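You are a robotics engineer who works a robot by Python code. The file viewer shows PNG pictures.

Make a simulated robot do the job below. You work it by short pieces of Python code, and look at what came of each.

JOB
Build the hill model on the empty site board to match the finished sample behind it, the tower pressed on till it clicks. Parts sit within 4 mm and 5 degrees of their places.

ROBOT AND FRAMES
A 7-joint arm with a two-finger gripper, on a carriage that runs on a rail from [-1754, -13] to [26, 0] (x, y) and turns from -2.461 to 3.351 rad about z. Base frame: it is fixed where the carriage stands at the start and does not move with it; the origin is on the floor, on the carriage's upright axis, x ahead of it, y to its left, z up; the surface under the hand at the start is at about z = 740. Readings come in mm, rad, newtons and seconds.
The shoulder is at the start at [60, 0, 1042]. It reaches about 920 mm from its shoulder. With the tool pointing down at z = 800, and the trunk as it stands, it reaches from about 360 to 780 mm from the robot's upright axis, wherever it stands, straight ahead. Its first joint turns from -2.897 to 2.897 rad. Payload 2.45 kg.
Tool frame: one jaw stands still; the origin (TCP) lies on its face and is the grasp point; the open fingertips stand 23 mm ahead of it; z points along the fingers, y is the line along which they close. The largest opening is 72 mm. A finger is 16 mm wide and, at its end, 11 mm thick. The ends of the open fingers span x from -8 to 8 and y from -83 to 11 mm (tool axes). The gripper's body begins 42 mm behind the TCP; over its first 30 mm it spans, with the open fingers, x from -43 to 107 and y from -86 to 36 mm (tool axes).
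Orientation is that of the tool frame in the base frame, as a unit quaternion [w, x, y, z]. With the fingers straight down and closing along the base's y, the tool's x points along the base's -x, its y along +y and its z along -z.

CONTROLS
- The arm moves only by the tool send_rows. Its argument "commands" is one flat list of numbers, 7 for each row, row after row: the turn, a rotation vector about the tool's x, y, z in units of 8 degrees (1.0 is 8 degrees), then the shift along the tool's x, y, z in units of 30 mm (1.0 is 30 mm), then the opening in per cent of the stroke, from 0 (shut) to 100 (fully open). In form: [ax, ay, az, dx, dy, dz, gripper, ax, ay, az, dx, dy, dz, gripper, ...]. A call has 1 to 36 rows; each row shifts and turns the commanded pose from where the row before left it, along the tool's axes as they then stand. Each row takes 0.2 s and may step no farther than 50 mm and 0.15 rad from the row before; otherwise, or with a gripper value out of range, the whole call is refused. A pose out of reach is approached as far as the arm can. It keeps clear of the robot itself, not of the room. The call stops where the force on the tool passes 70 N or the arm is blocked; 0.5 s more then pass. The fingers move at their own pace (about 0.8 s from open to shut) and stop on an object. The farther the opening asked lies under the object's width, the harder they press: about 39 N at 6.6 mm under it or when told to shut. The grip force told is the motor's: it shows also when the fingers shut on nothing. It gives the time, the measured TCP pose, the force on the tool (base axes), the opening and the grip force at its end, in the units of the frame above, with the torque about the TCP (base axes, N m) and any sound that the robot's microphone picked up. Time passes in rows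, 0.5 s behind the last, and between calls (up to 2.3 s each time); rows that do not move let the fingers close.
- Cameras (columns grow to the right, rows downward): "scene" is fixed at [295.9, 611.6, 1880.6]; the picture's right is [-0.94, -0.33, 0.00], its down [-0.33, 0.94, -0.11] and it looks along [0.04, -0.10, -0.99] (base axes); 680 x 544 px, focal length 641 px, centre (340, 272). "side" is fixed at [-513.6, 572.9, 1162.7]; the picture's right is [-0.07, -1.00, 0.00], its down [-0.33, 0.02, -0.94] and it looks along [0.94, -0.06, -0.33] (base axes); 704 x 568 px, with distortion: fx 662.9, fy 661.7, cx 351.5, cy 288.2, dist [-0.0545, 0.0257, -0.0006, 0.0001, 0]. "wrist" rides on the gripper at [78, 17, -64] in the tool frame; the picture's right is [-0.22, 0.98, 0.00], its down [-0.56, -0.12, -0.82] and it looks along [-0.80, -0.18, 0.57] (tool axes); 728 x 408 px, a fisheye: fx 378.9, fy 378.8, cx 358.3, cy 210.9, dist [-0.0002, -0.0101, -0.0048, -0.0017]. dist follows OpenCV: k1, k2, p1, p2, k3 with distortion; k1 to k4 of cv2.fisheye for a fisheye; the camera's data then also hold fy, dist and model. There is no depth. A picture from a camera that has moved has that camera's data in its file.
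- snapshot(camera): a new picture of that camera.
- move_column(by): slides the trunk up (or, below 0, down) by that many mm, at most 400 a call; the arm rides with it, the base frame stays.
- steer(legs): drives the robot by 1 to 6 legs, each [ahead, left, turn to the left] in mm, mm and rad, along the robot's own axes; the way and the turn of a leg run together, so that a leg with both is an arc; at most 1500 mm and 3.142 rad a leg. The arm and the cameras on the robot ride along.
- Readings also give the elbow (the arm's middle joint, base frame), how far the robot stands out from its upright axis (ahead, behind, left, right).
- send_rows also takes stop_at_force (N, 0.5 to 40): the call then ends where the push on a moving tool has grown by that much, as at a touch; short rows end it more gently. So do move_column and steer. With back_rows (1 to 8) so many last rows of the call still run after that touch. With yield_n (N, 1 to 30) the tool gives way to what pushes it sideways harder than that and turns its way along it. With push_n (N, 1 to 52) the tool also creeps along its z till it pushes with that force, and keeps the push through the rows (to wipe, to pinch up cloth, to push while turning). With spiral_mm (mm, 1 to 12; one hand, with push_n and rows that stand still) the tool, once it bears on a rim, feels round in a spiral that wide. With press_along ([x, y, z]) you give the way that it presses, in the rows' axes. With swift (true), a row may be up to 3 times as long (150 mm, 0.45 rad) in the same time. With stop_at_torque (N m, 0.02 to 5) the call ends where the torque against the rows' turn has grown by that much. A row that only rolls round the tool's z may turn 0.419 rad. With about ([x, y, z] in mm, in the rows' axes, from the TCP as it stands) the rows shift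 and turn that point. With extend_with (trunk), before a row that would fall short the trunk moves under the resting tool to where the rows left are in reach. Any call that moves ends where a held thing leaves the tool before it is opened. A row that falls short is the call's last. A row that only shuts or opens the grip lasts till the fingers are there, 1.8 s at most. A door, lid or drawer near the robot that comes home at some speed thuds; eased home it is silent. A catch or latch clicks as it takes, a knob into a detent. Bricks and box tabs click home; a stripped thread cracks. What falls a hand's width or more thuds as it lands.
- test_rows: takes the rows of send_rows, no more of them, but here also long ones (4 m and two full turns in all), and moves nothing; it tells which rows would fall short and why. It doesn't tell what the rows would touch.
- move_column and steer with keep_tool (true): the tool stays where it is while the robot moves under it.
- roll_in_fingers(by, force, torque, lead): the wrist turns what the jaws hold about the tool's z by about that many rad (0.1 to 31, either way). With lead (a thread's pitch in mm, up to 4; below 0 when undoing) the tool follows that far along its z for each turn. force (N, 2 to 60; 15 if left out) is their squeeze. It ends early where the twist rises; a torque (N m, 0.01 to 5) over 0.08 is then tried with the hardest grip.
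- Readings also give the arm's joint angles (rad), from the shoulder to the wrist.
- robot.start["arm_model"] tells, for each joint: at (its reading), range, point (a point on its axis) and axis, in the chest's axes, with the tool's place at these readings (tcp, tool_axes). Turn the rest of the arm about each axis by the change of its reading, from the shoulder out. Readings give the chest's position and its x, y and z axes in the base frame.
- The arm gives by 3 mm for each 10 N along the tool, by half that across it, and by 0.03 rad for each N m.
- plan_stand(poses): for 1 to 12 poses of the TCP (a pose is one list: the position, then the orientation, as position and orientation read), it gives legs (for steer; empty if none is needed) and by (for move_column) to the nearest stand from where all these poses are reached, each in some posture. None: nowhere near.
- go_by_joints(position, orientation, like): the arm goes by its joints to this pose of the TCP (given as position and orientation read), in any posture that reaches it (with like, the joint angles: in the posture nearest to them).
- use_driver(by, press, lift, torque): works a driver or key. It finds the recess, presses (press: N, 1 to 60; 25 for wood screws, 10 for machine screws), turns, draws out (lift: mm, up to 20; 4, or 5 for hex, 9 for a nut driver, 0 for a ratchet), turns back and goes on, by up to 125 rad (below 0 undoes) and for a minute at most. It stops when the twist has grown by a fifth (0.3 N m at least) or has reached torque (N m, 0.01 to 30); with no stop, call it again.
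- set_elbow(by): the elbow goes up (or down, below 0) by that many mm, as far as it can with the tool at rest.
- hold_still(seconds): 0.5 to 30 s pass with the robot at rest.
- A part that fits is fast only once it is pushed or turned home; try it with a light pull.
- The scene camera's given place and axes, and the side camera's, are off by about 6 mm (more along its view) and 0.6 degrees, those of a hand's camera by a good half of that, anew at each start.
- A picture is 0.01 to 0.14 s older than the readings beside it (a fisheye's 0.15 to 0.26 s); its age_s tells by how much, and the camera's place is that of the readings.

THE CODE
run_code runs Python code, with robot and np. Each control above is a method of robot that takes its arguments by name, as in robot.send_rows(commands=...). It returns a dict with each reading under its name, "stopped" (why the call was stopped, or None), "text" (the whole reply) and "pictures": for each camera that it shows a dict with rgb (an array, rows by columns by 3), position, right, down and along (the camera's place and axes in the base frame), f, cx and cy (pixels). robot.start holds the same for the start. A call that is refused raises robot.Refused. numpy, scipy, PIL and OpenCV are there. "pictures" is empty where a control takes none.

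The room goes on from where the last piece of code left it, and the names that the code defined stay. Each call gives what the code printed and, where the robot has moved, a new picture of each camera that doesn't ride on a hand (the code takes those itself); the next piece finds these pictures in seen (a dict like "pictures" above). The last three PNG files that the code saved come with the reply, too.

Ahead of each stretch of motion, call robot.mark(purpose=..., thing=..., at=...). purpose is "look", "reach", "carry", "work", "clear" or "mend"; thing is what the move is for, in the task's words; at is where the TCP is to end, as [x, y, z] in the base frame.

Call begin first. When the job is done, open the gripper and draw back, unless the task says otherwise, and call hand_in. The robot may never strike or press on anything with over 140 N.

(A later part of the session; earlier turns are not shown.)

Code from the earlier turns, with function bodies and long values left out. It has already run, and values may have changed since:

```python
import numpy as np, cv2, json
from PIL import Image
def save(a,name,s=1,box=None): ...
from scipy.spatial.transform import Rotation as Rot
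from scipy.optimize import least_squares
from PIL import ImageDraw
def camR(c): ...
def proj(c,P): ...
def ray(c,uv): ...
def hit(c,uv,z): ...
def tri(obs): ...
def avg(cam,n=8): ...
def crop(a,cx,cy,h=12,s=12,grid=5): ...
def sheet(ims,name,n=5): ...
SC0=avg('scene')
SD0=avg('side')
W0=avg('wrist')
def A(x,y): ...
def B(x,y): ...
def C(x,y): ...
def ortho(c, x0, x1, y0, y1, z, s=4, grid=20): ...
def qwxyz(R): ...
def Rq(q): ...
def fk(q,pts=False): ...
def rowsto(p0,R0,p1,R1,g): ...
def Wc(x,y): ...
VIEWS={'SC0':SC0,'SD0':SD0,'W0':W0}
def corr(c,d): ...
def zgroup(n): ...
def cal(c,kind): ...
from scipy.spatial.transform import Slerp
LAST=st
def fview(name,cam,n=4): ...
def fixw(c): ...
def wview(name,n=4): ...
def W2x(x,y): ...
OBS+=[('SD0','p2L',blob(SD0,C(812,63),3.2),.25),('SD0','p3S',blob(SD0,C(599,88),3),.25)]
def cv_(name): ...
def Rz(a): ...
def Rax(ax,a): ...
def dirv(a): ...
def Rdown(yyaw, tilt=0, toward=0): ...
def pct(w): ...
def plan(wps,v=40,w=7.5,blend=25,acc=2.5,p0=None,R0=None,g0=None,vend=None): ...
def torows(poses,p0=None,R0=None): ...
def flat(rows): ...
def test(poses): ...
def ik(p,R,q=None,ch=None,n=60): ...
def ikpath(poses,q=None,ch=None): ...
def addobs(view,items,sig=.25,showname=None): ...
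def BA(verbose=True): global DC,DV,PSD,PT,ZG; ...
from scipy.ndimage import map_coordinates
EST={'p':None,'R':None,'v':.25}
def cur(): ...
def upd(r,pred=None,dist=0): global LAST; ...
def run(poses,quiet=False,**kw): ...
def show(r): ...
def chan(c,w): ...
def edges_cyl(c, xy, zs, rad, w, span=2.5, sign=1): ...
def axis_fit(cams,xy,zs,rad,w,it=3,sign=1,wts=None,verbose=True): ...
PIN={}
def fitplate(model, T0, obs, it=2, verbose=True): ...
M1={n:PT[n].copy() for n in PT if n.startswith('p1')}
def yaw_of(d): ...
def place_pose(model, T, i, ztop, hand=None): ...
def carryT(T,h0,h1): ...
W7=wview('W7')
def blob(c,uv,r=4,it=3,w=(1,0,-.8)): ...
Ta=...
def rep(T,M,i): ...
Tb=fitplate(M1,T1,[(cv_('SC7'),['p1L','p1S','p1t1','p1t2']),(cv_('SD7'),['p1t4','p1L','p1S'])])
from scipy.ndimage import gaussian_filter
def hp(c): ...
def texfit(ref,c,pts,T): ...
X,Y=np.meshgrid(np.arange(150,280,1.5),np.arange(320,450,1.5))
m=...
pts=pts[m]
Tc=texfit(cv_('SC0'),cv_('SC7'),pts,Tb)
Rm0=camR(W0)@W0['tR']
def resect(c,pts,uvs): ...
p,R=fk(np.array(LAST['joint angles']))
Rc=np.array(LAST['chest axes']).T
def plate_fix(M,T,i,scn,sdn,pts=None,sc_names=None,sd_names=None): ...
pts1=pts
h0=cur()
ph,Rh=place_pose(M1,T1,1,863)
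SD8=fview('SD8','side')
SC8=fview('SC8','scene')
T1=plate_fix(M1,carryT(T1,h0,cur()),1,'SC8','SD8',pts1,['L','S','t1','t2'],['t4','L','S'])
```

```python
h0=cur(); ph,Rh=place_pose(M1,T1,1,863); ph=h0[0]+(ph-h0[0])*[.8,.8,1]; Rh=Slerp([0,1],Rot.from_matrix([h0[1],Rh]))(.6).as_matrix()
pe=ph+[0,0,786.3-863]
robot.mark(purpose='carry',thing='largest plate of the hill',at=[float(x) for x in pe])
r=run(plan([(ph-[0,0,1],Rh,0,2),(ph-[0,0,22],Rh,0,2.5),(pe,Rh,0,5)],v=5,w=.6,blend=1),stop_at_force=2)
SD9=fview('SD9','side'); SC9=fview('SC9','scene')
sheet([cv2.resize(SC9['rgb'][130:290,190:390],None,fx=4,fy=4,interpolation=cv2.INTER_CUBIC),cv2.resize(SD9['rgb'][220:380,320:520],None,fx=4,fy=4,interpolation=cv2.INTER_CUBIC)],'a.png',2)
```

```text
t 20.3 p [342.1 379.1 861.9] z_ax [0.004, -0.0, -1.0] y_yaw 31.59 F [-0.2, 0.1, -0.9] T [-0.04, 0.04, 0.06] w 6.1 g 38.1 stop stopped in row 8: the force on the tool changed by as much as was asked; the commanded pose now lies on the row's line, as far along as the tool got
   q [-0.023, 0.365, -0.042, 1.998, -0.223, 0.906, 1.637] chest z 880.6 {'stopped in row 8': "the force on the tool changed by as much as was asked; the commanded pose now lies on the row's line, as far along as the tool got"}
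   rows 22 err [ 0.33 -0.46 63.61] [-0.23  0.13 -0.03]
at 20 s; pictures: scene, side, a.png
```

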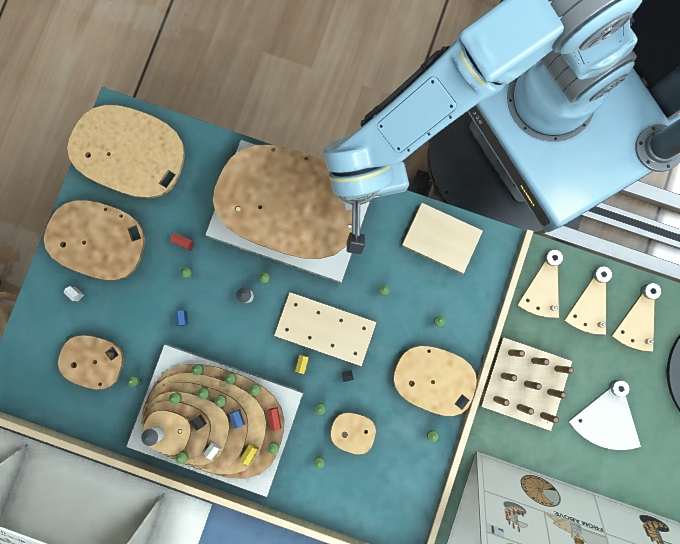

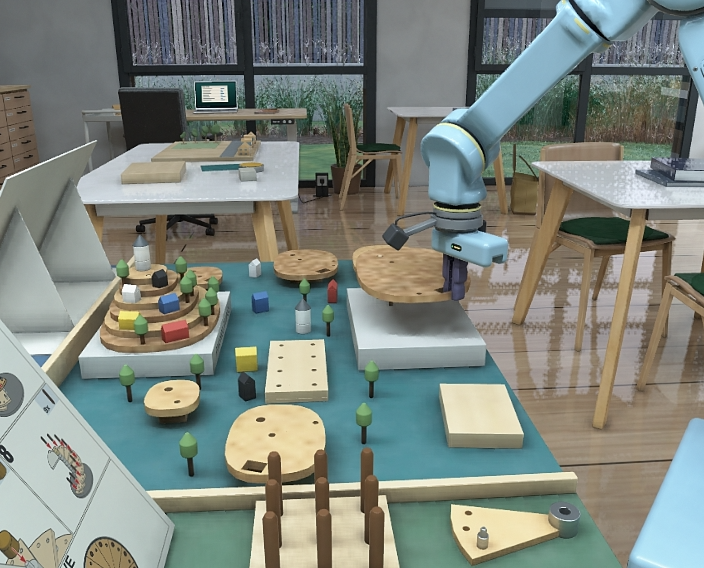

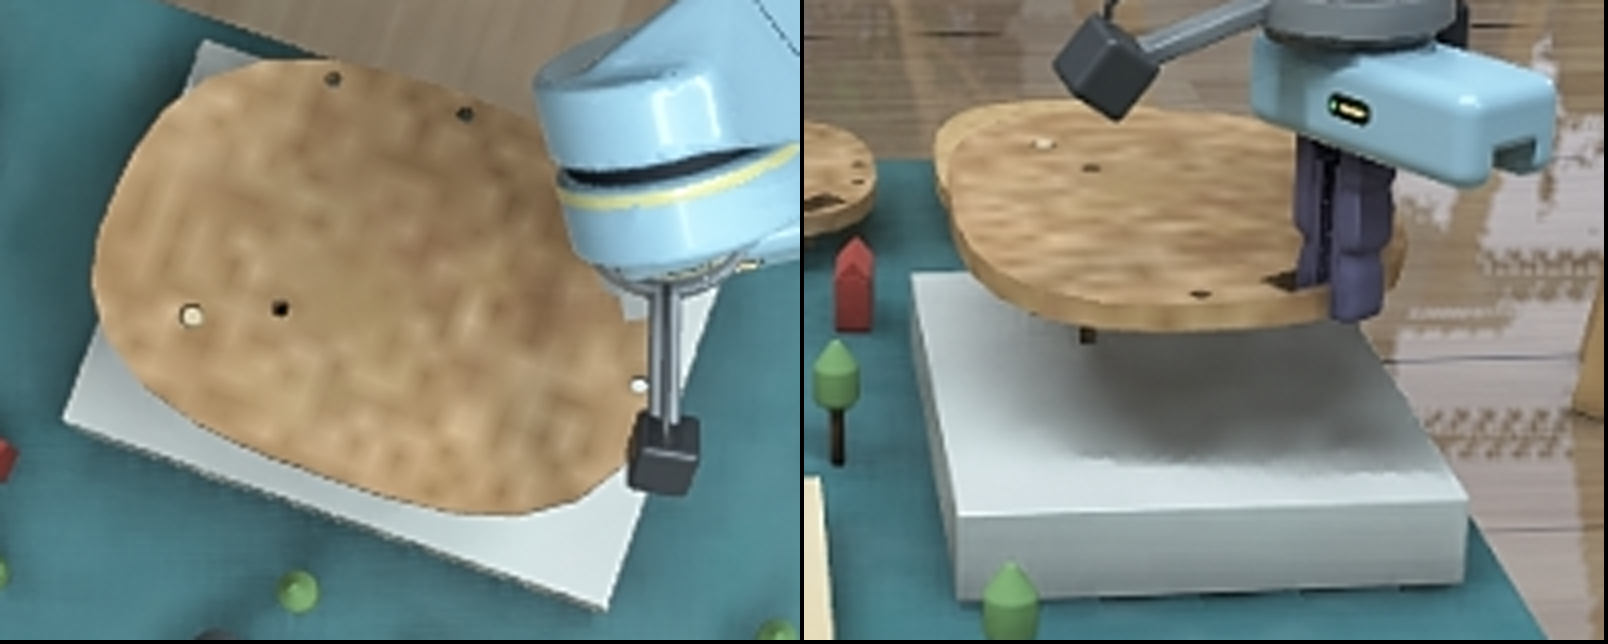

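```python
EST['p']=np.array([ph[0],ph[1],cur()[0][2]]); EST['R']=Rh
r=run(plan([(ph-[0,0,24],Rh,0,2.5),(pe,Rh,0,5)],v=5,w=.6,blend=1),stop_at_force=4)
SD9=fview('SD9','side'); SC9=fview('SC9','scene')
sheet([cv2.resize(SC9['rgb'][130:290,190:390],None,fx=4,fy=4,interpolation=cv2.INTER_CUBIC),cv2.resize(SD9['rgb'][220:380,320:520],None,fx=4,fy=4,interpolation=cv2.INTER_CUBIC)],'a.png',2)
```

```text
t 21.7 p [341.5 380.2 859. ] z_ax [0.01, 0.001, -1.0] y_yaw 31.59 F [-3.5, -1.1, -0.4] T [0.01, 0.01, 0.06] w 6.1 g 38.2 stop stopped in row 5: the force on the tool changed by as much as was asked; the commanded pose now lies on the row's line, as far along as the tool got
   q [-0.026, 0.37, -0.045, 2.005, -0.218, 0.885, 1.642] chest z 880.6 {'stopped in row 5': "the force on the tool changed by as much as was asked; the commanded pose now lies on the row's line, as far along as the tool got"}
   rows 17 err [-0.27  0.64 60.71] [-0.15 -0.19 -0.03]
at 22 s; pictures: scene, side, a.png
```

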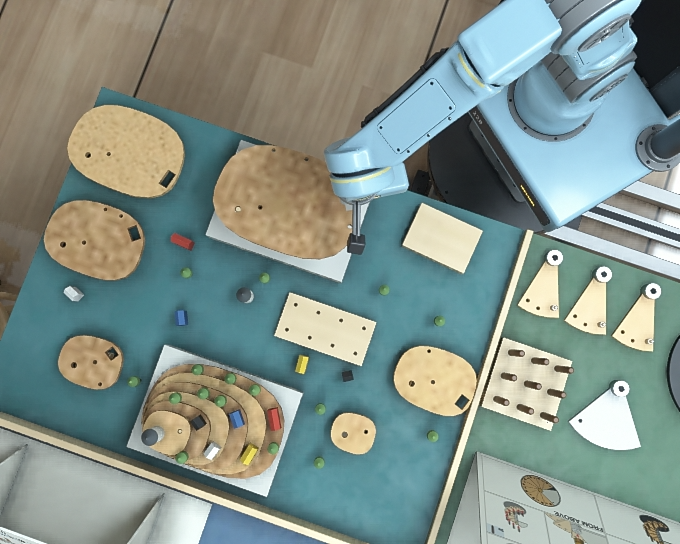

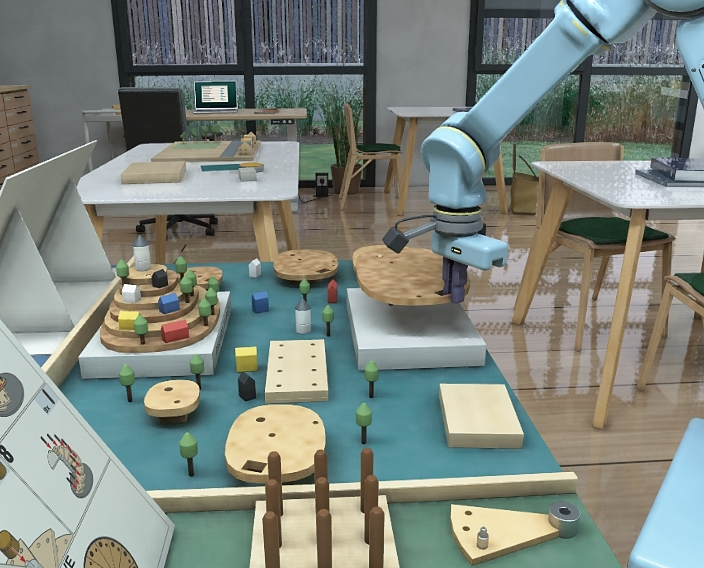

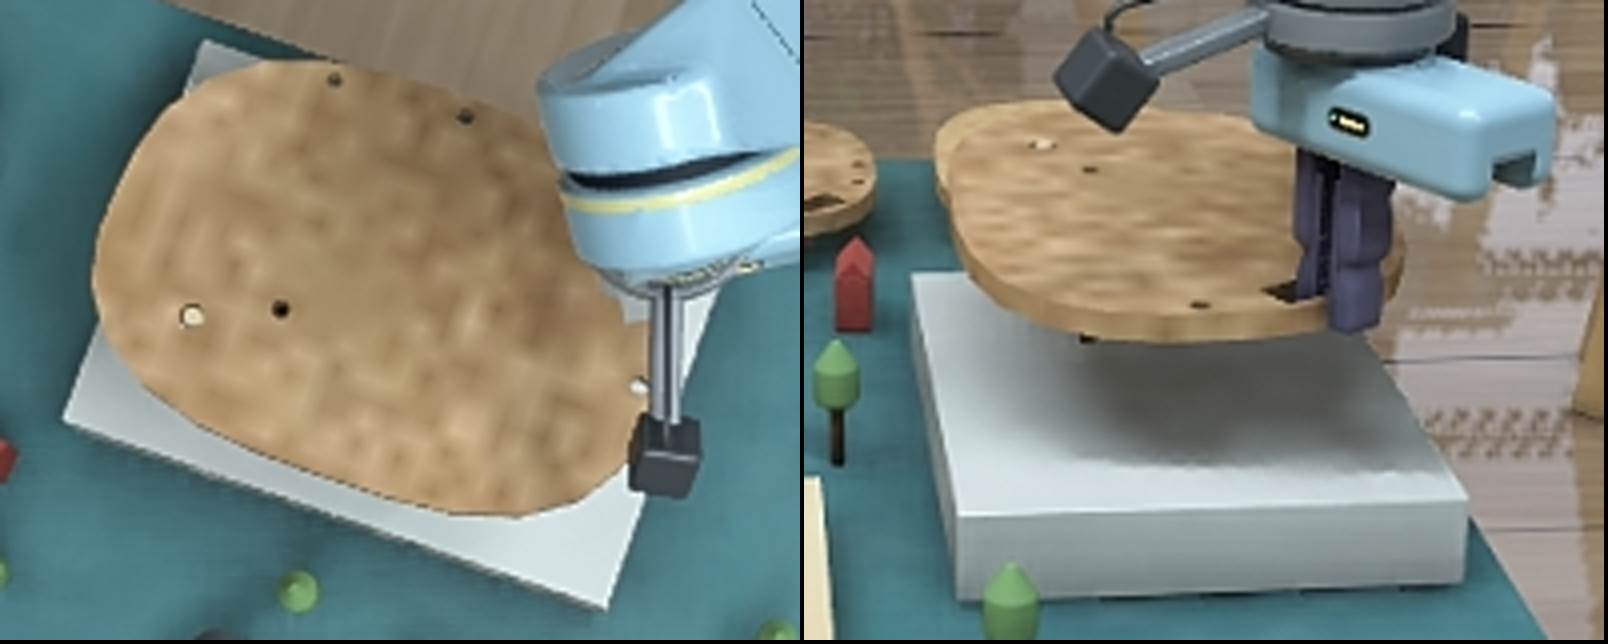

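```python
Tq=carryT(T1,h0,cur())
Tq=fitplate(M1,Tq,[(cv_('SC9'),['p1S','p1t1','p1t2']),(cv_('SD9'),['p1t4','p1S'])]); rep(Tq,M1,1)
Tq=texfit(cv_('SC0'),cv_('SC9'),pts1,Tq); rep(Tq,M1,1)
u=proj(cv_('SC9'),Tq[0]@M1['p1L']+Tq[1])[0]; u2=proj(cv_('SD9'),Tq[0]@M1['p1L']+Tq[1])[0]
sheet([crop(SC9['rgb'],*u,8,30),crop(SD9['rgb'],*u2,8,30),crop(SC0['rgb'],*proj(cv_('SC0'),np.append(PIN['pinL'],850.5))[0],8,30)],'a.png',3)
```

```text
res [('p1S', [0.2, -0.1]), ('p1t1', [-0.1, -0.0]), ('p1t2', [0.0, 0.0]), ('p1t4', [-0.1, -0.0]), ('p1S', [0.0, 0.0])]
[ 1.06 -1.06  6.01] [array([ -0.47,   0.48, 849.01]), array([ -0.34,   0.39, 848.21])]
  tex [ 0.21 -0.08 -0.03] corr 0.99
[ 1.06 -1.06  5.98] [array([ -0.25,   0.38, 849.01]), array([ -0.13,   0.31, 848.21])]
at 22 s; pictures: a.png
```

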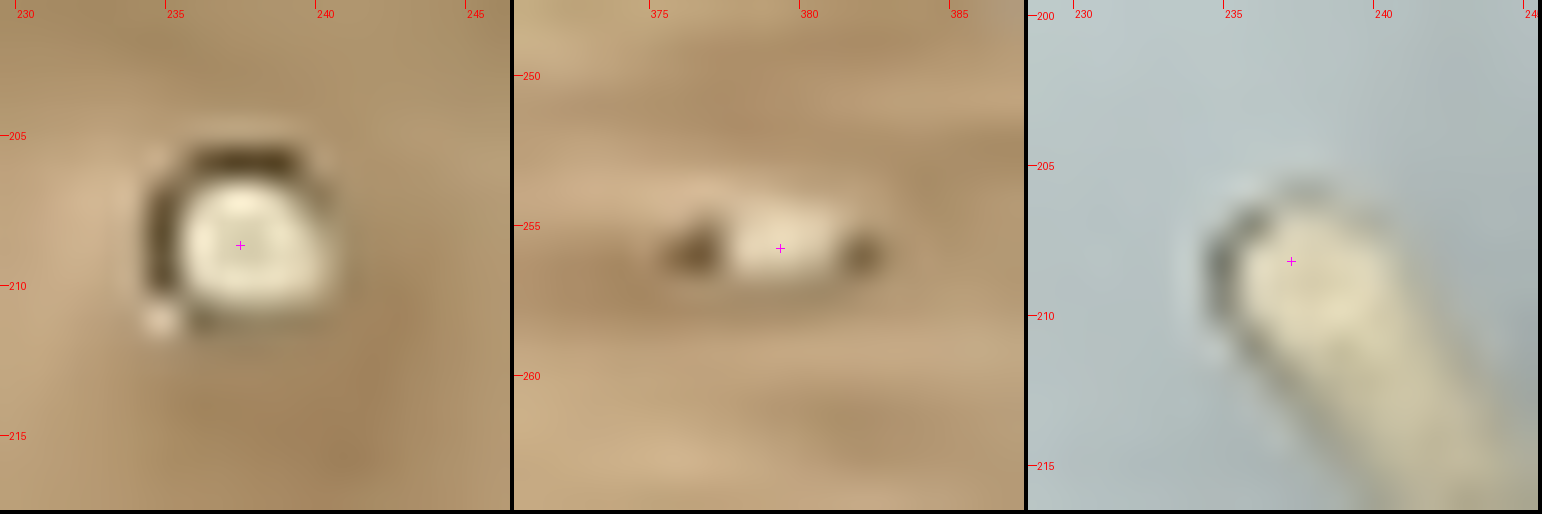

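```python
for k in PIN: PIN[k]=PIN[k]+[-.8,.2]
ph=ph+[-1.15,-.35,0]; pe=pe+[-1.15,-.35,0]
EST['p']=np.array([ph[0]+1.15,ph[1]+.35,cur()[0][2]]); EST['R']=Rh
pa=ph.copy(); pa[2]=cur()[0][2]
r=run(plan([(pa,Rh,0,1.2),(pa-[0,0,10],Rh,0,2.5),(pe,Rh,0,5)],v=5,w=.6,blend=.3),stop_at_force=6)
SD9=fview('SD9','side'); SC9=fview('SC9','scene')
sheet([cv2.resize(SC9['rgb'][130:290,190:390],None,fx=3,fy=3,interpolation=cv2.INTER_CUBIC),cv2.resize(SD9['rgb'][220:380,320:520],None,fx=3,fy=3,interpolation=cv2.INTER_CUBIC)],'a.png',2)
```

```text
t 26.0 p [342.5 378.4 797.9] z_ax [0.009, -0.0, -1.0] y_yaw 31.59 F [0.0, 0.1, 0.5] T [0.0, 0.1, 0.03] w 6.1 g 37.7 stop stopped in row 17: the force on the tool changed by as much as was asked; the commanded pose now lies on the row's line, as far along as the tool got
   q [-0.024, 0.471, -0.045, 2.066, -0.15, 0.695, 1.682] chest z 880.6 {'stopped in row 17': "the force on the tool changed by as much as was asked; the commanded pose now lies on the row's line, as far along as the tool got"}
   rows 17 err [ 1.88 -0.81 -0.39] [-0.25 -0.13 -0.03]
at 26 s; pictures: scene, side, a.png
```

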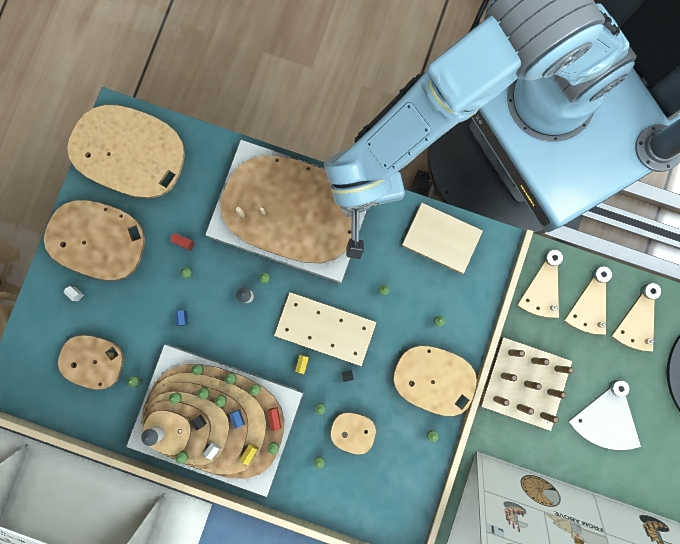

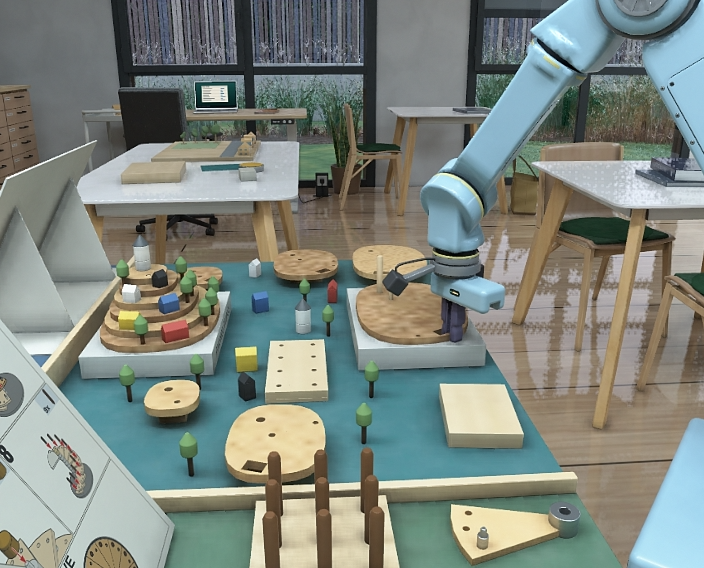

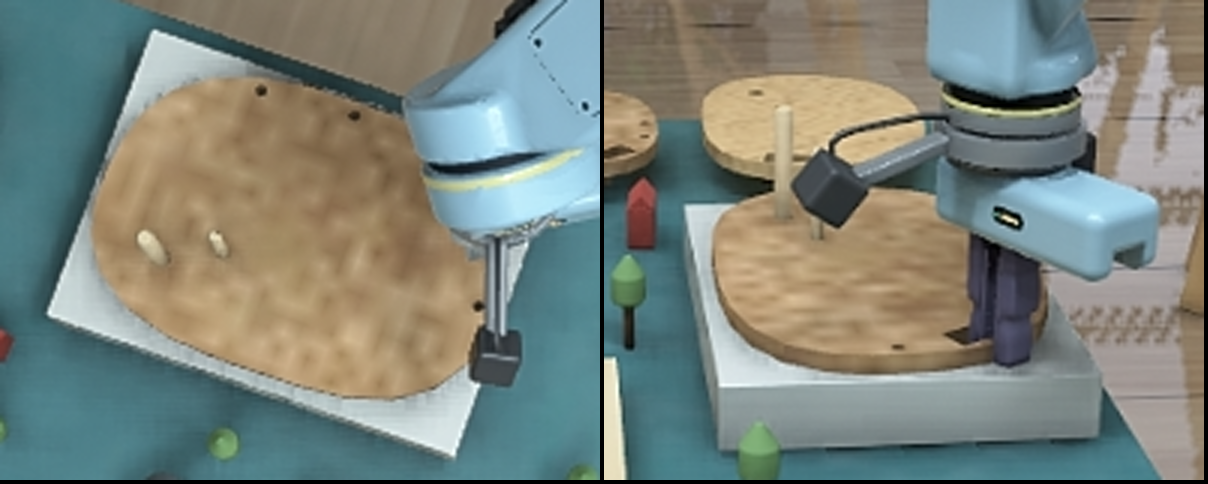

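```python
cS=cv_('SC0')
def edge_at(c,g,P,n,span=4,sign=0):
    s=np.arange(-span,span+.01,.1); t=np.array([-n[1],n[0],0]); prof=0
    for k in (-2,-1,0,1,2):
        uv=proj(c,P+s[:,None]*n+k*t); prof=prof+map_coordinates(g,[uv[:,1],uv[:,0]],order=3,mode='nearest')
    d=np.gradient(prof); d=np.abs(d) if sign==0 else d*sign; w=np.clip(d-.6*d.max(),0,None); return (w*s).sum()/max(w.sum(),1e-9),d.max()
def fit_rect(c,cx,cy,w,h,a,z,ch=(1,0,0)):
    g=chan(c,ch); x=np.array([cx,cy,w,h,a],float)
    for _ in range(3):
        A_=[];b=[]; ex,ey=dirv(x[4]),dirv(x[4]+90); C0=np.array([x[0],x[1],z])
        for n,t,hw,hl,j in ((ex,ey,x[2]/2,x[3]/2,2),(-ex,-ey,x[2]/2,x[3]/2,2),(ey,-ex,x[3]/2,x[2]/2,3),(-ey,ex,x[3]/2,x[2]/2,3)):
            for s in list(np.linspace(-hl+5,-hl+35,6))+list(np.linspace(hl-35,hl-5,6)):
                e,_=edge_at(c,g,C0+n*hw+t*s,n,3,-1); row=np.zeros(5); row[:2]=n[:2]; row[j]=.5; row[4]=-s*np.pi/180; A_.append(row); b.append(e)
        s=least_squares(lambda d:np.array(A_)@d-b,np.zeros(5),loss='soft_l1',f_scale=.3); x+=s.x
    return x
BS=fit_rect(cS,443,424,250,180,0,ZG['board']); BM=fit_rect(cS,440,806,250,180,0,ZG['board']); print(BS,BM)
def samp2site(P): P=np.array(P,float); q=P.copy(); q[...,:2]=(P[...,:2]-BM[:2])@Rz(BS[4]-BM[4])[:2,:2].T+BS[:2]; return q
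def site2samp(P): P=np.array(P,float); q=P.copy(); q[...,:2]=(P[...,:2]-BS[:2])@Rz(BM[4]-BS[4])[:2,:2].T+BM[:2]; return q
def outline(c,ctr,a,b,z,n=72,ch=(1,0,-.6)):
    g=chan(c,ch); th=np.radians(np.arange(n)*360/n); r=(np.abs(np.cos(th)/a)**2.6+np.abs(np.sin(th)/b)**2.6)**(-1/2.6); D=np.stack([np.cos(th),np.sin(th),0*th],1); C0=np.array([ctr[0],ctr[1],z])
    for span in (12,4):
        P=C0+D*r[:,None]; tt=np.roll(P,-1,0)-np.roll(P,1,0); N=np.stack([tt[:,1],-tt[:,0],0*th],1); N/=np.linalg.norm(N,axis=1)[:,None]
        r=r+np.array([edge_at(c,g,P[i],N[i],span,-1)[0]/(N[i]@D[i]) for i in range(n)])
    return C0+D*r[:,None]
zp=ZG['plate']
OL={1:outline(cS,(177,380),119,85,zp),2:outline(cS,(757,420),104,74,zp),3:outline(cS,(751,587),88,63,zp),4:outline(cS,(113,620),70,53,zp),5:outline(cS,(679,784),54,43,zp),6:outline(cS,(216,750),37,33,zp)}
MOD={i:{n:PT[n].copy() for n in PT if n.startswith(f'p{i}')} for i in range(1,7)}
for o in OBS:
    if o[0]=='SC0' and o[1] not in PT and o[1][0]=='p': MOD[int(o[1][1])][o[1]]=hit(cS,o[2],zp)[0]
def onpins(i,dyaw=0):
    M=MOD[i]; L,S=M[f'p{i}L'],M[f'p{i}S']; R=Rz(yaw_of(PIN['pinL']-PIN['pinS'])-yaw_of(L-S)+dyaw)
    return R,np.append((PIN['pinL']+PIN['pinS'])/2,ZG['board']+10*i)-R@(L+S)/2
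im=Image.fromarray(cv2.resize(SC0['rgb'][330:510,115:315],None,fx=7,fy=7,interpolation=cv2.INTER_CUBIC)); d=ImageDraw.Draw(im)
for i in range(1,7):
    R,t=onpins(i); uv=(proj(cS,site2samp(OL[i]@R.T+t))-[115,330]+.5)*7
    for u in uv: d.ellipse([u[0]-1.5,u[1]-1.5,u[0]+1.5,u[1]+1.5],fill=(255,0,0) if i%2 else (0,0,255))
    for n,P in MOD[i].items():
        if 't' in n:
            u=(proj(cS,site2samp(R@P+t+[0,0,24]))[0]-[115,330]+.5)*7; d.ellipse([u[0]-40,u[1]-40,u[0]+40,u[1]+40],outline=(255,255,0))
im.save('a.png')
Tq=fitplate(M1,onpins(1),[(cv_('SC9'),['p1t1','p1t2','p1t4']),(cv_('SD9'),['p1t4'])]); Tq=texfit(cS,cv_('SC9'),pts1[pts1[:,1]<385],Tq); rep(Tq,M1,1); print(np.degrees(Rot.from_matrix(onpins(1)[0]).as_rotvec()))
```

```text
[442.94 423.24 250.69 180.4    0.49] [439.91 803.94 250.53 180.18   0.47]
  res [('p1t1', [-0.1, 0.0]), ('p1t2', [0.8, 0.3]), ('p1t4', [-7.2, -0.0]), ('p1t4', [0.2, -0.0])]
  tex [ 3.61 -1.29 -0.81] corr 0.88
[  1.91 -17.36   9.33] [array([-13.05,   9.21, 840.98]), array([-10.41,   7.49, 830.66])]
[0.   0.   5.79]
at 26 s; pictures: a.png
```

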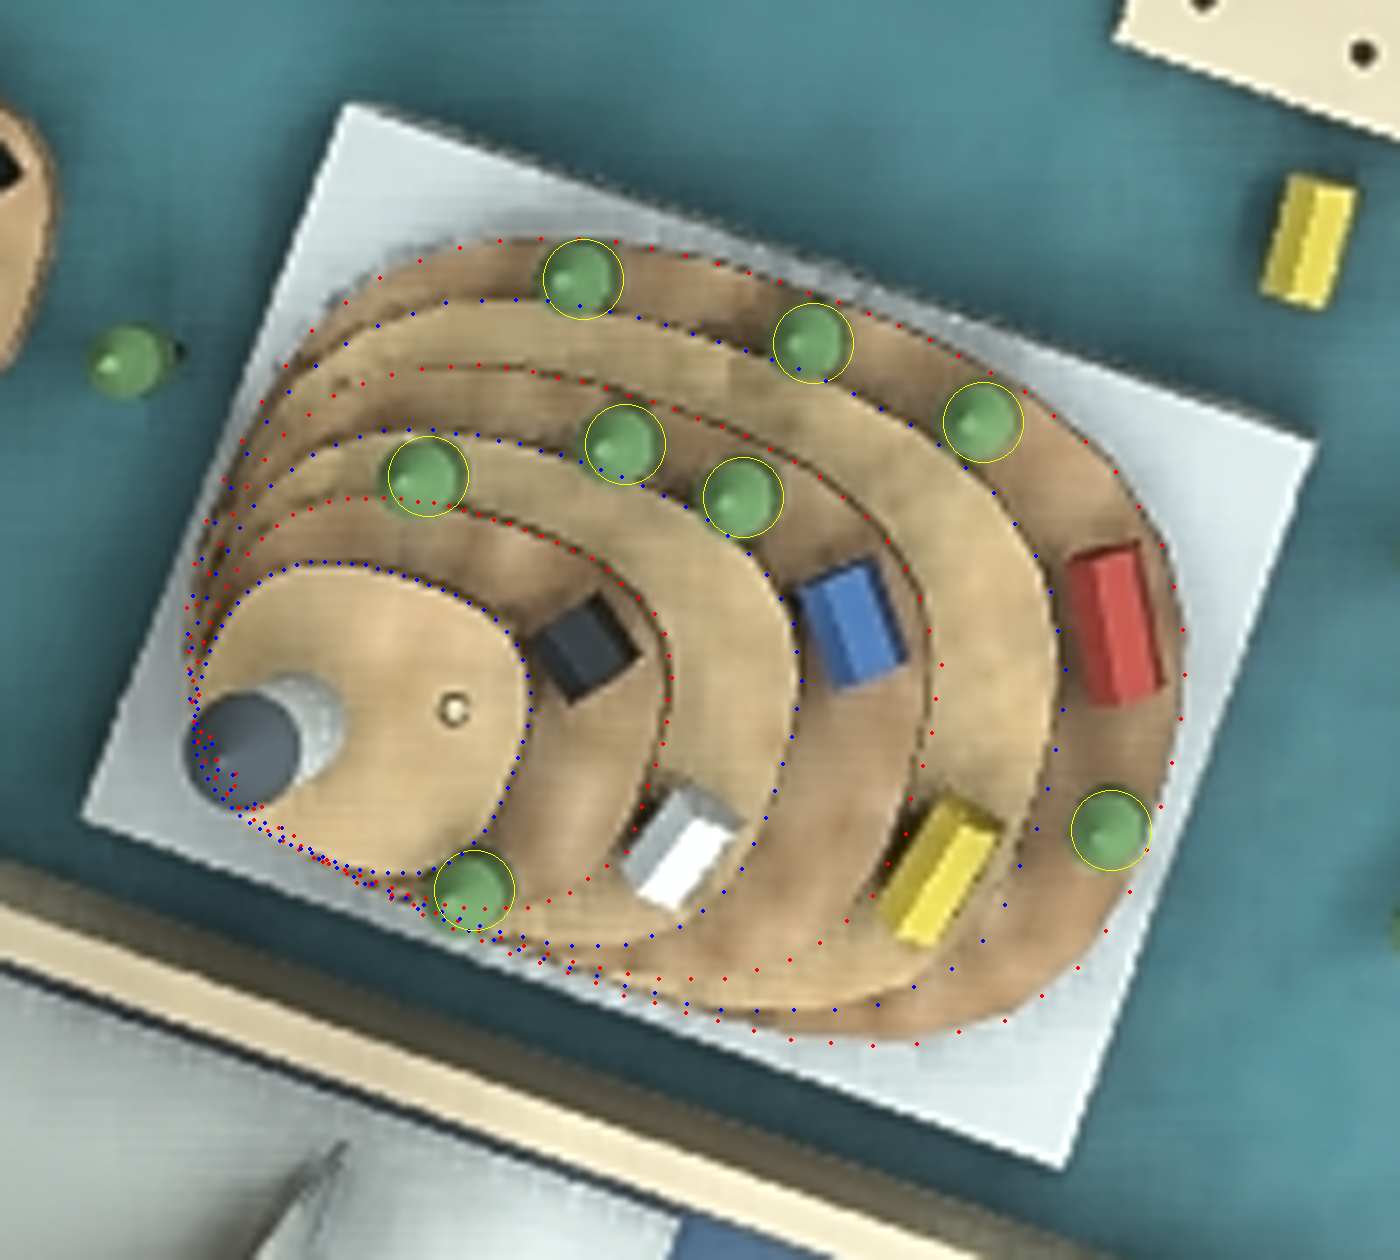

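```python
Tq=texfit(cS,cv_('SC9'),pts1[pts1[:,1]<385],onpins(1)); rep(Tq,M1,1)
R,t=onpins(1)
for n in ('p1t1','p1t2'):
    P=R@M1[n]+t; print(n,P,hit(cv_('SC9'),blob(SC9,proj(cS,P)[0],3.6),P[2])[0]-P)
P=R@M1['p1t4']+t; print(P,hit(cv_('SD9'),blob(SD9,proj(cv_('SD9'),P)[0],4.5),P[2])[0]-P)
# all loose parts
cD=cv_('SD0')
save(SD0['rgb'],'a.png',12,(230,250,350,345)); 
sheet([ortho(cS,x-25,x+25,y-25,y+25,755,8,10) for x,y in ((607,540),(558,665),(748,688),(336,670),(255,663),(466,590))],'b.png',3)
```

```text
tex [ 0.88 -0.61  0.2 ] corr 0.98
[0.   0.   5.99] [array([  0.64,  -0.5 , 785.51]), array([  0.76,  -0.58, 785.58])]
p1t1 [492.9  350.73 785.62] [ 1.09 -0.73 -0.  ]
p1t2 [436.73 346.53 785.55] [ 1.08 -0.73  0.  ]
[332.07 428.13 785.45] [-9.69  0.45  0.  ]
at 26 s; pictures: a.png, b.png
```

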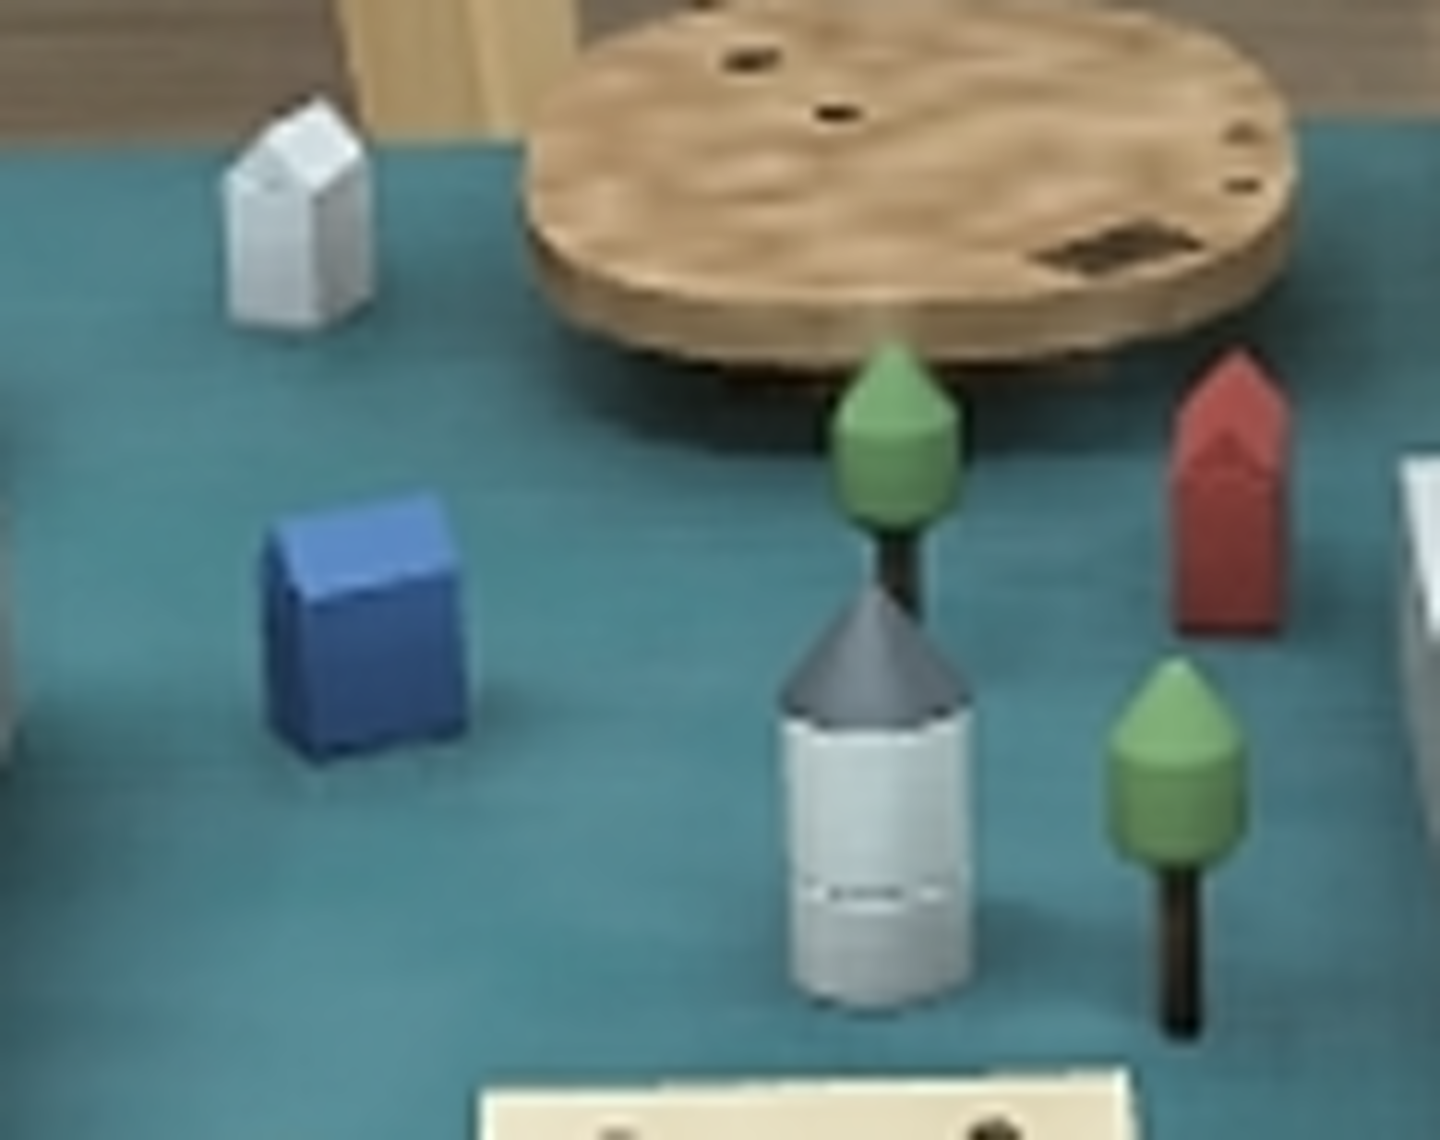

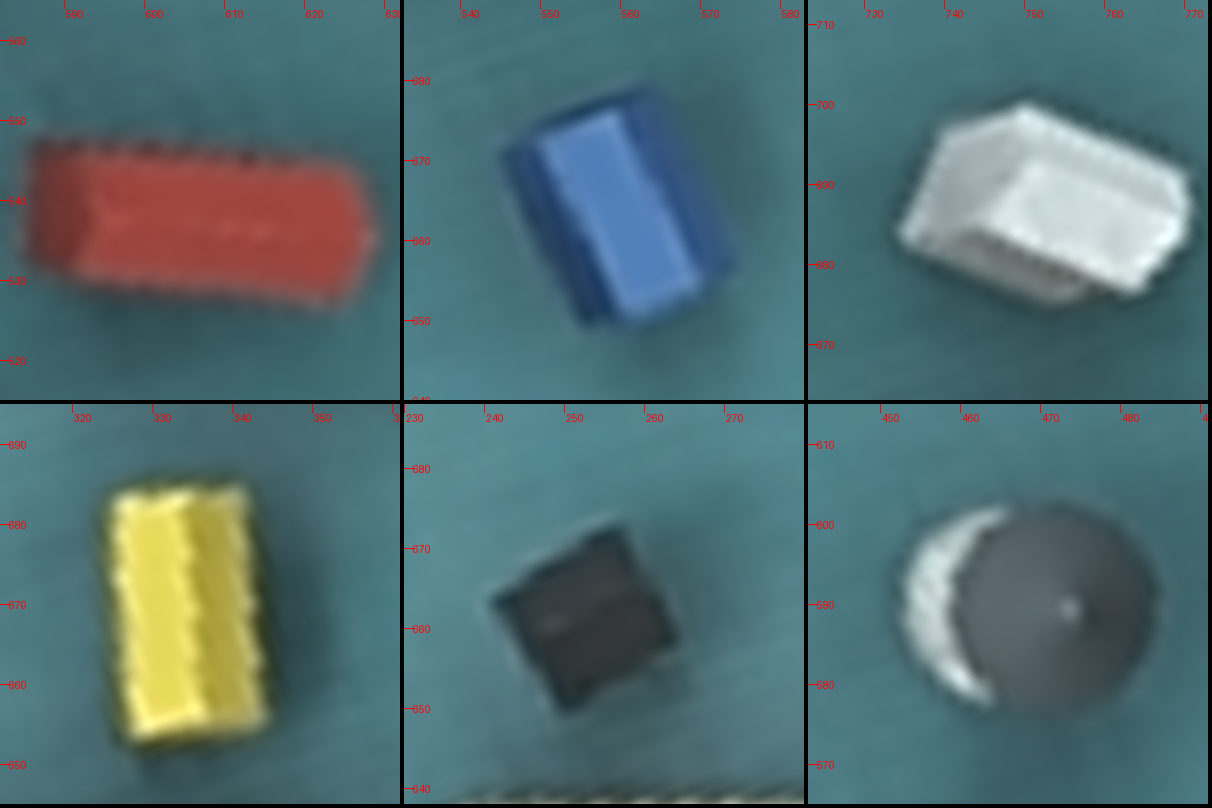

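```python
def edge1(c,g,P,n,span,sign,tw=1.5):
    s=np.arange(-span,span+.01,.05); t=np.array([-n[1],n[0],0]); prof=0
    for k in np.linspace(-tw,tw,5):
        uv=proj(c,P+s[:,None]*n+k*t); prof=prof+map_coordinates(g,[uv[:,1],uv[:,0]],order=1,mode='nearest')
    d=np.gradient(gaussian_filter(prof,3))*sign; w=np.clip(d-.5*d.max(),0,None); return (w*s).sum()/max(w.sum(),1e-9)
def fit_pocket(c,x0,z,ch=(1,0,-.3),span=2.5,fix=None,mask=None):
    # x: centre x,y, width (along the normal), length, normal's yaw
    g=chan(c,ch); x=np.array(x0,float)
    for _ in range(4):
        A_=[];b=[]; ex,ey=dirv(x[4]),dirv(x[4]+90); C0=np.array([x[0],x[1],z])
        for n,t,hw,hl,j in ((ex,ey,x[2]/2,x[3]/2,2),(-ex,-ey,x[2]/2,x[3]/2,2),(ey,-ex,x[3]/2,x[2]/2,3),(-ey,ex,x[3]/2,x[2]/2,3)):
            for s in np.linspace(-hl+3,hl-3,6):
                P=C0+n*hw+t*s
                if mask is not None and mask(proj(c,P)[0]): continue
                row=np.zeros(5); row[:2]=n[:2]; row[j]=.5; row[4]=-s*np.pi/180; A_.append(row); b.append(edge1(c,g,P,n,span,1))
        A_=np.array(A_); pri=lambda d:[(x[2]+d[2]-x0[2])*(3 if fix else .01),(x[3]+d[3]-x0[3])*(3 if fix else .01)]
        s=least_squares(lambda d:np.append(A_@d-b,pri(d)),np.zeros(5),loss='soft_l1',f_scale=.2); x+=s.x
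    return x
PK={}
for i,x0 in {1:(77.5,352,16.5,34,24),2:(673,443,16.5,30,-12),3:(692,553,16.5,24,42),4:(58,639,16.5,21,-17),5:(646,760,16.5,18,57)}.items():
    PK[i]=fit_pocket(cS,x0,zp); R,t=onpins(i); print(i,PK[i],'-> on pins',(R@[*PK[i][:2],zp]+t),PK[i][4]+yaw_of(R[:,0]))
print(fit_pocket(cv_('W2'),PK[1],zp),fit_pocket(cv_('W0'),PK[2],zp),fit_pocket(cv_('W0'),PK[3],zp),fit_pocket(cv_('W1'),PK[4],zp),fit_pocket(cv_('SD0'),PK[4],zp),sep='\n')
def house_pts(x,y,a,L,z0,W=15,H=24,Hr=32):
    P=np.array([[sx*L/2,sy*W/2,z] for z in (0,H) for sx,sy in((-1,-1),(1,-1),(1,1),(-1,1))]+[[-L/2,0,Hr],[L/2,0,Hr]]); return P@Rz(a).T+[x,y,z0]
HE=[(0,1),(1,2),(2,3),(3,0),(4,5),(6,7),(0,4),(1,5),(2,6),(3,7),(4,8),(7,8),(5,9),(6,9),(8,9)]
from scipy.spatial import ConvexHull
def sil_fit(cams,fn,x0,pri,span=2.5,it=5,skip=None):
    # fits a convex body's outline to the strongest colour edge near it
    x=np.array(x0,float); ims=[c['rgb'].astype(float) for c in cams]
    for k in range(it):
        Mz=[]
        for ci,(c,im) in enumerate(zip(cams,ims)):
            P=fn(x); uv=proj(c,P); hv=ConvexHull(uv).vertices; sc_=c['f']/np.linalg.norm(P.mean(0)-c['position']); sp_=max(1.6,span*sc_*(1 if k<3 else .5))
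            for a,b in zip(hv,np.roll(hv,-1)):
                d=uv[b]-uv[a]; l=np.linalg.norm(d); n=np.array([d[1],-d[0]])/l
                m=int(min(l/2.,6)) if len(P)<20 else 1
                for f in (np.arange(m)+1)/(m+1):
                    u=proj(c,P[a]+f*(P[b]-P[a]))[0]
                    if skip and skip(ci,u): continue
                    s=np.arange(-sp_,sp_+.01,.1); U=u+s[:,None]*n
                    pr=np.stack([gaussian_filter(map_coordinates(im[...,j],[U[:,1],U[:,0]],order=1,mode='nearest'),3) for j in range(3)],1); g=np.linalg.norm(np.gradient(pr,axis=0),axis=1)
                    w=np.clip(g-.6*g.max(),0,None)
                    if w.sum()>0: Mz.append((ci,a,b,f,n,u+n*(w*s).sum()/w.sum(),min(1,g.max()/1.5)))
        def f_(x):
            P=fn(x); r=[]
            for ci,c in enumerate(cams):
                mm=[m for m in Mz if m[0]==ci]
                if mm: uv=proj(c,np.array([P[a]+f*(P[b]-P[a]) for _,a,b,f,n,u,w in mm])); r+=[(v-m[5])@m[4]*m[6]/.4 for v,m in zip(uv,mm)]
            return np.append(r,(x-x0)/pri)
        s=least_squares(f_,x,loss='soft_l1'); x=s.x
    return x
ZT=ZG['board']-35.5; print('table z',ZT)
HS={}
for k,(x0,vs) in {'red':((602,538,-5,32),['SC0','SD0','W0']),'blue':((556,664,114,23),['SC0','SD0','W0','W1']),'white':((745,686,-20,20),['SC0','SD0','W0']),'yellow':((334,669,95,29),['SC0','SD0','W1']),'black':((253,661,27,17),['SC0','SD0','W1'])}.items():
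    HS[k]=sil_fit([cv_(v) for v in vs],lambda x:house_pts(*x[:4],ZT,*x[4:]),np.array([*x0,15,24,32.]),np.array([5,5,10,3,2,2,2.])); print(k,HS[k],'r %.1f'%np.hypot(HS[k][0]-23.5,HS[k][1]))
def rev_pts(x,y,prof,n=16):
    th=np.arange(n)*2*np.pi/n; return np.array([[x+r*np.cos(t),y+r*np.sin(t),z] for r,z in prof for t in (th if r>0 else th[:1])])
TR={}
for k,(xy,vs) in {'A':((247,502),['SC0','SD0','W1','W2']),'B':((140,520),['SC0','SD0','W1','W2']),'C':((90,709),['SC0','SD0','W1','W2']),'D':((254,815),['SC0','SD0']),'E':((282,730),['SC0','SD0']),'F':((447,552),['SC0','SD0','W1']),'G':((578,589),['SC0','SD0','W0','W1']),'H':((590,790),['SC0','W0'])}.items():
    TR[k]=sil_fit([cv_(v) for v in vs],lambda x:rev_pts(x[0],x[1],[(x[2],ZT+x[3]),(x[2],ZT+x[4]),(1,ZT+x[5])]),np.array([*xy,9,24,38,51.]),np.array([5,5,.5,1,1,1.]),span=4); print(k,TR[k],'r %.1f'%np.hypot(TR[k][0]-23.5,TR[k][1]))
TW=sil_fit([cv_(v) for v in ('SC0','SD0','W0','W1')],lambda x:rev_pts(x[0],x[1],[(x[2],ZT),(x[2],ZT+x[3]),(0,ZT+x[4])]),np.array([464,590,12,40,57.]),np.array([5,5,1,2,2.])); print('tower',TW)
```

```text
1 [ 77.39 351.36  16.39  34.22  24.62] -> on pins [347.73 386.54 785.53] 30.41042896018709
2 [670.33 442.43  21.36  29.27 -12.36] -> on pins [369.42 450.01 795.5 ] -10.174166180589372
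3 [686.88 552.87  16.44  25.13  39.84] -> on pins [404.09 403.41 805.55] 39.688950342516684
4 [ 55.26 636.55  16.32  21.18 -18.92] -> on pins [422.83 461.47 815.56] -17.65987647819635
5 [646.42 759.74  16.41  18.01  57.21] -> on pins [457.9  425.75 825.53] 54.57319888266245
[ 77.08 351.37  16.62  34.61  24.51]
[668.21 442.47  16.8   28.79 -13.  ]
[686.83 552.69  15.73  25.04  39.98]
[ 54.68 636.3   15.87  20.91 -20.07]
[ 55.23 636.43  16.73  21.75 -18.81]
table z 740.0459951068581
red [606.43 537.51  -4.79  33.57  15.67  25.76  34.74] r 792.9
blue [558.91 663.45 116.36  24.94  12.67  15.71  35.25] r 852.5
white [752.99 687.37 -23.68  20.88  15.57  25.84  35.01] r 1002.3
yellow [334.58 668.57  94.32  28.87  15.08  24.98  34.84] r 737.4
black [253.15 661.33  33.15  17.64  15.4   25.06  35.09] r 700.1
A [243.33 500.87   8.77  27.24  42.01  51.96] r 547.0
B [136.48 519.34   8.88  27.48  41.27  51.84] r 531.5
C [ 85.24 706.68   8.7   26.93  42.1   52.41] r 709.4
D [250.9  811.74   8.36  26.65  42.8   50.6 ] r 843.0
E [278.72 727.81   8.61  27.    40.8   51.79] r 771.3
F [445.46 550.26   8.56  27.12  39.69  52.01] r 693.4
G [576.12 587.3    8.38  26.51  41.57  51.64] r 806.4
H [593.09 791.21   7.47  25.01  35.5   51.81] r 974.9
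tower [468.27 589.73  12.4   40.18  55.89]
at 26 s; pictures: none, as the robot has not moved
```

```python
PK[2]=np.array([668.2,442.5,16.4,29.2,-12.6])
p,R=cur(); ya=R[:,1]*[1,1,0]
n2=dirv(PK[2][4]); wall2=np.array([*PK[2][:2],zp])-n2*8.2; hov=wall2+n2*1.8+[0,0,23+16]; R2=Rdown(PK[2][4])
robot.mark(purpose='clear',thing='largest plate of the hill',at=[float(x) for x in p+[0,0,30]])
r=run([(p,R,pct(13)),(p+ya*1.3,R,pct(14)),(p+ya*1.5+[0,0,4],R,pct(14)),(p+ya*1.5+[0,0,14],R,pct(14)),(p+ya*1.5+[0,0,28],R,pct(14))])
W10=wview('W10')
robot.mark(purpose='reach',thing='second plate of the hill',at=[float(x) for x in hov])
ps=plan([([400,385,895],Rdown(22),pct(14)),([600,425,895],Rdown(-5),pct(14)),(hov,R2,pct(14))],v=38,blend=45); print(test(ps)); print(ikpath(ps)[-1])
r=run(ps)
W11=wview('W11'); SD11=fview('SD11','side'); SC11=fview('SC11','scene')
sheet([W10['rgb'],W11['rgb']],'a.png',2)
```

```text
t 27.8 p [343.1 380.8 827. ] z_ax [0.006, 0.003, -1.0] y_yaw 31.43 F [0.8, -0.7, 0.7] T [-0.05, 0.0, 0.01] w 14.1 g 0.0 stop None
   q [-0.03, 0.424, -0.054, 2.033, -0.176, 0.789, 1.656] chest z 880.6 {}
   rows 5 err [-0.68  1.61  1.1 ] [ 0.21  0.14 -0.16]
every row is in reach
[ 0.24  1.22 -0.25  0.47 -0.31  1.76  1.77  0.  ]
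t 30.8 p [662.6 443.5 808.6] z_ax [0.002, 0.001, -1.0] y_yaw -12.75 F [1.1, 0.1, 0.1] T [-0.01, -0.04, -0.02] w 14.1 g 0.1 stop None
   q [0.244, 1.23, -0.279, 0.447, -0.29, 1.782, 1.756] chest z 880.6 {}
   rows 13 err [ 0.65 -0.4  -0.24] [ 0.07 -0.09 -0.15]
at 31 s; pictures: scene, side, a.png
```

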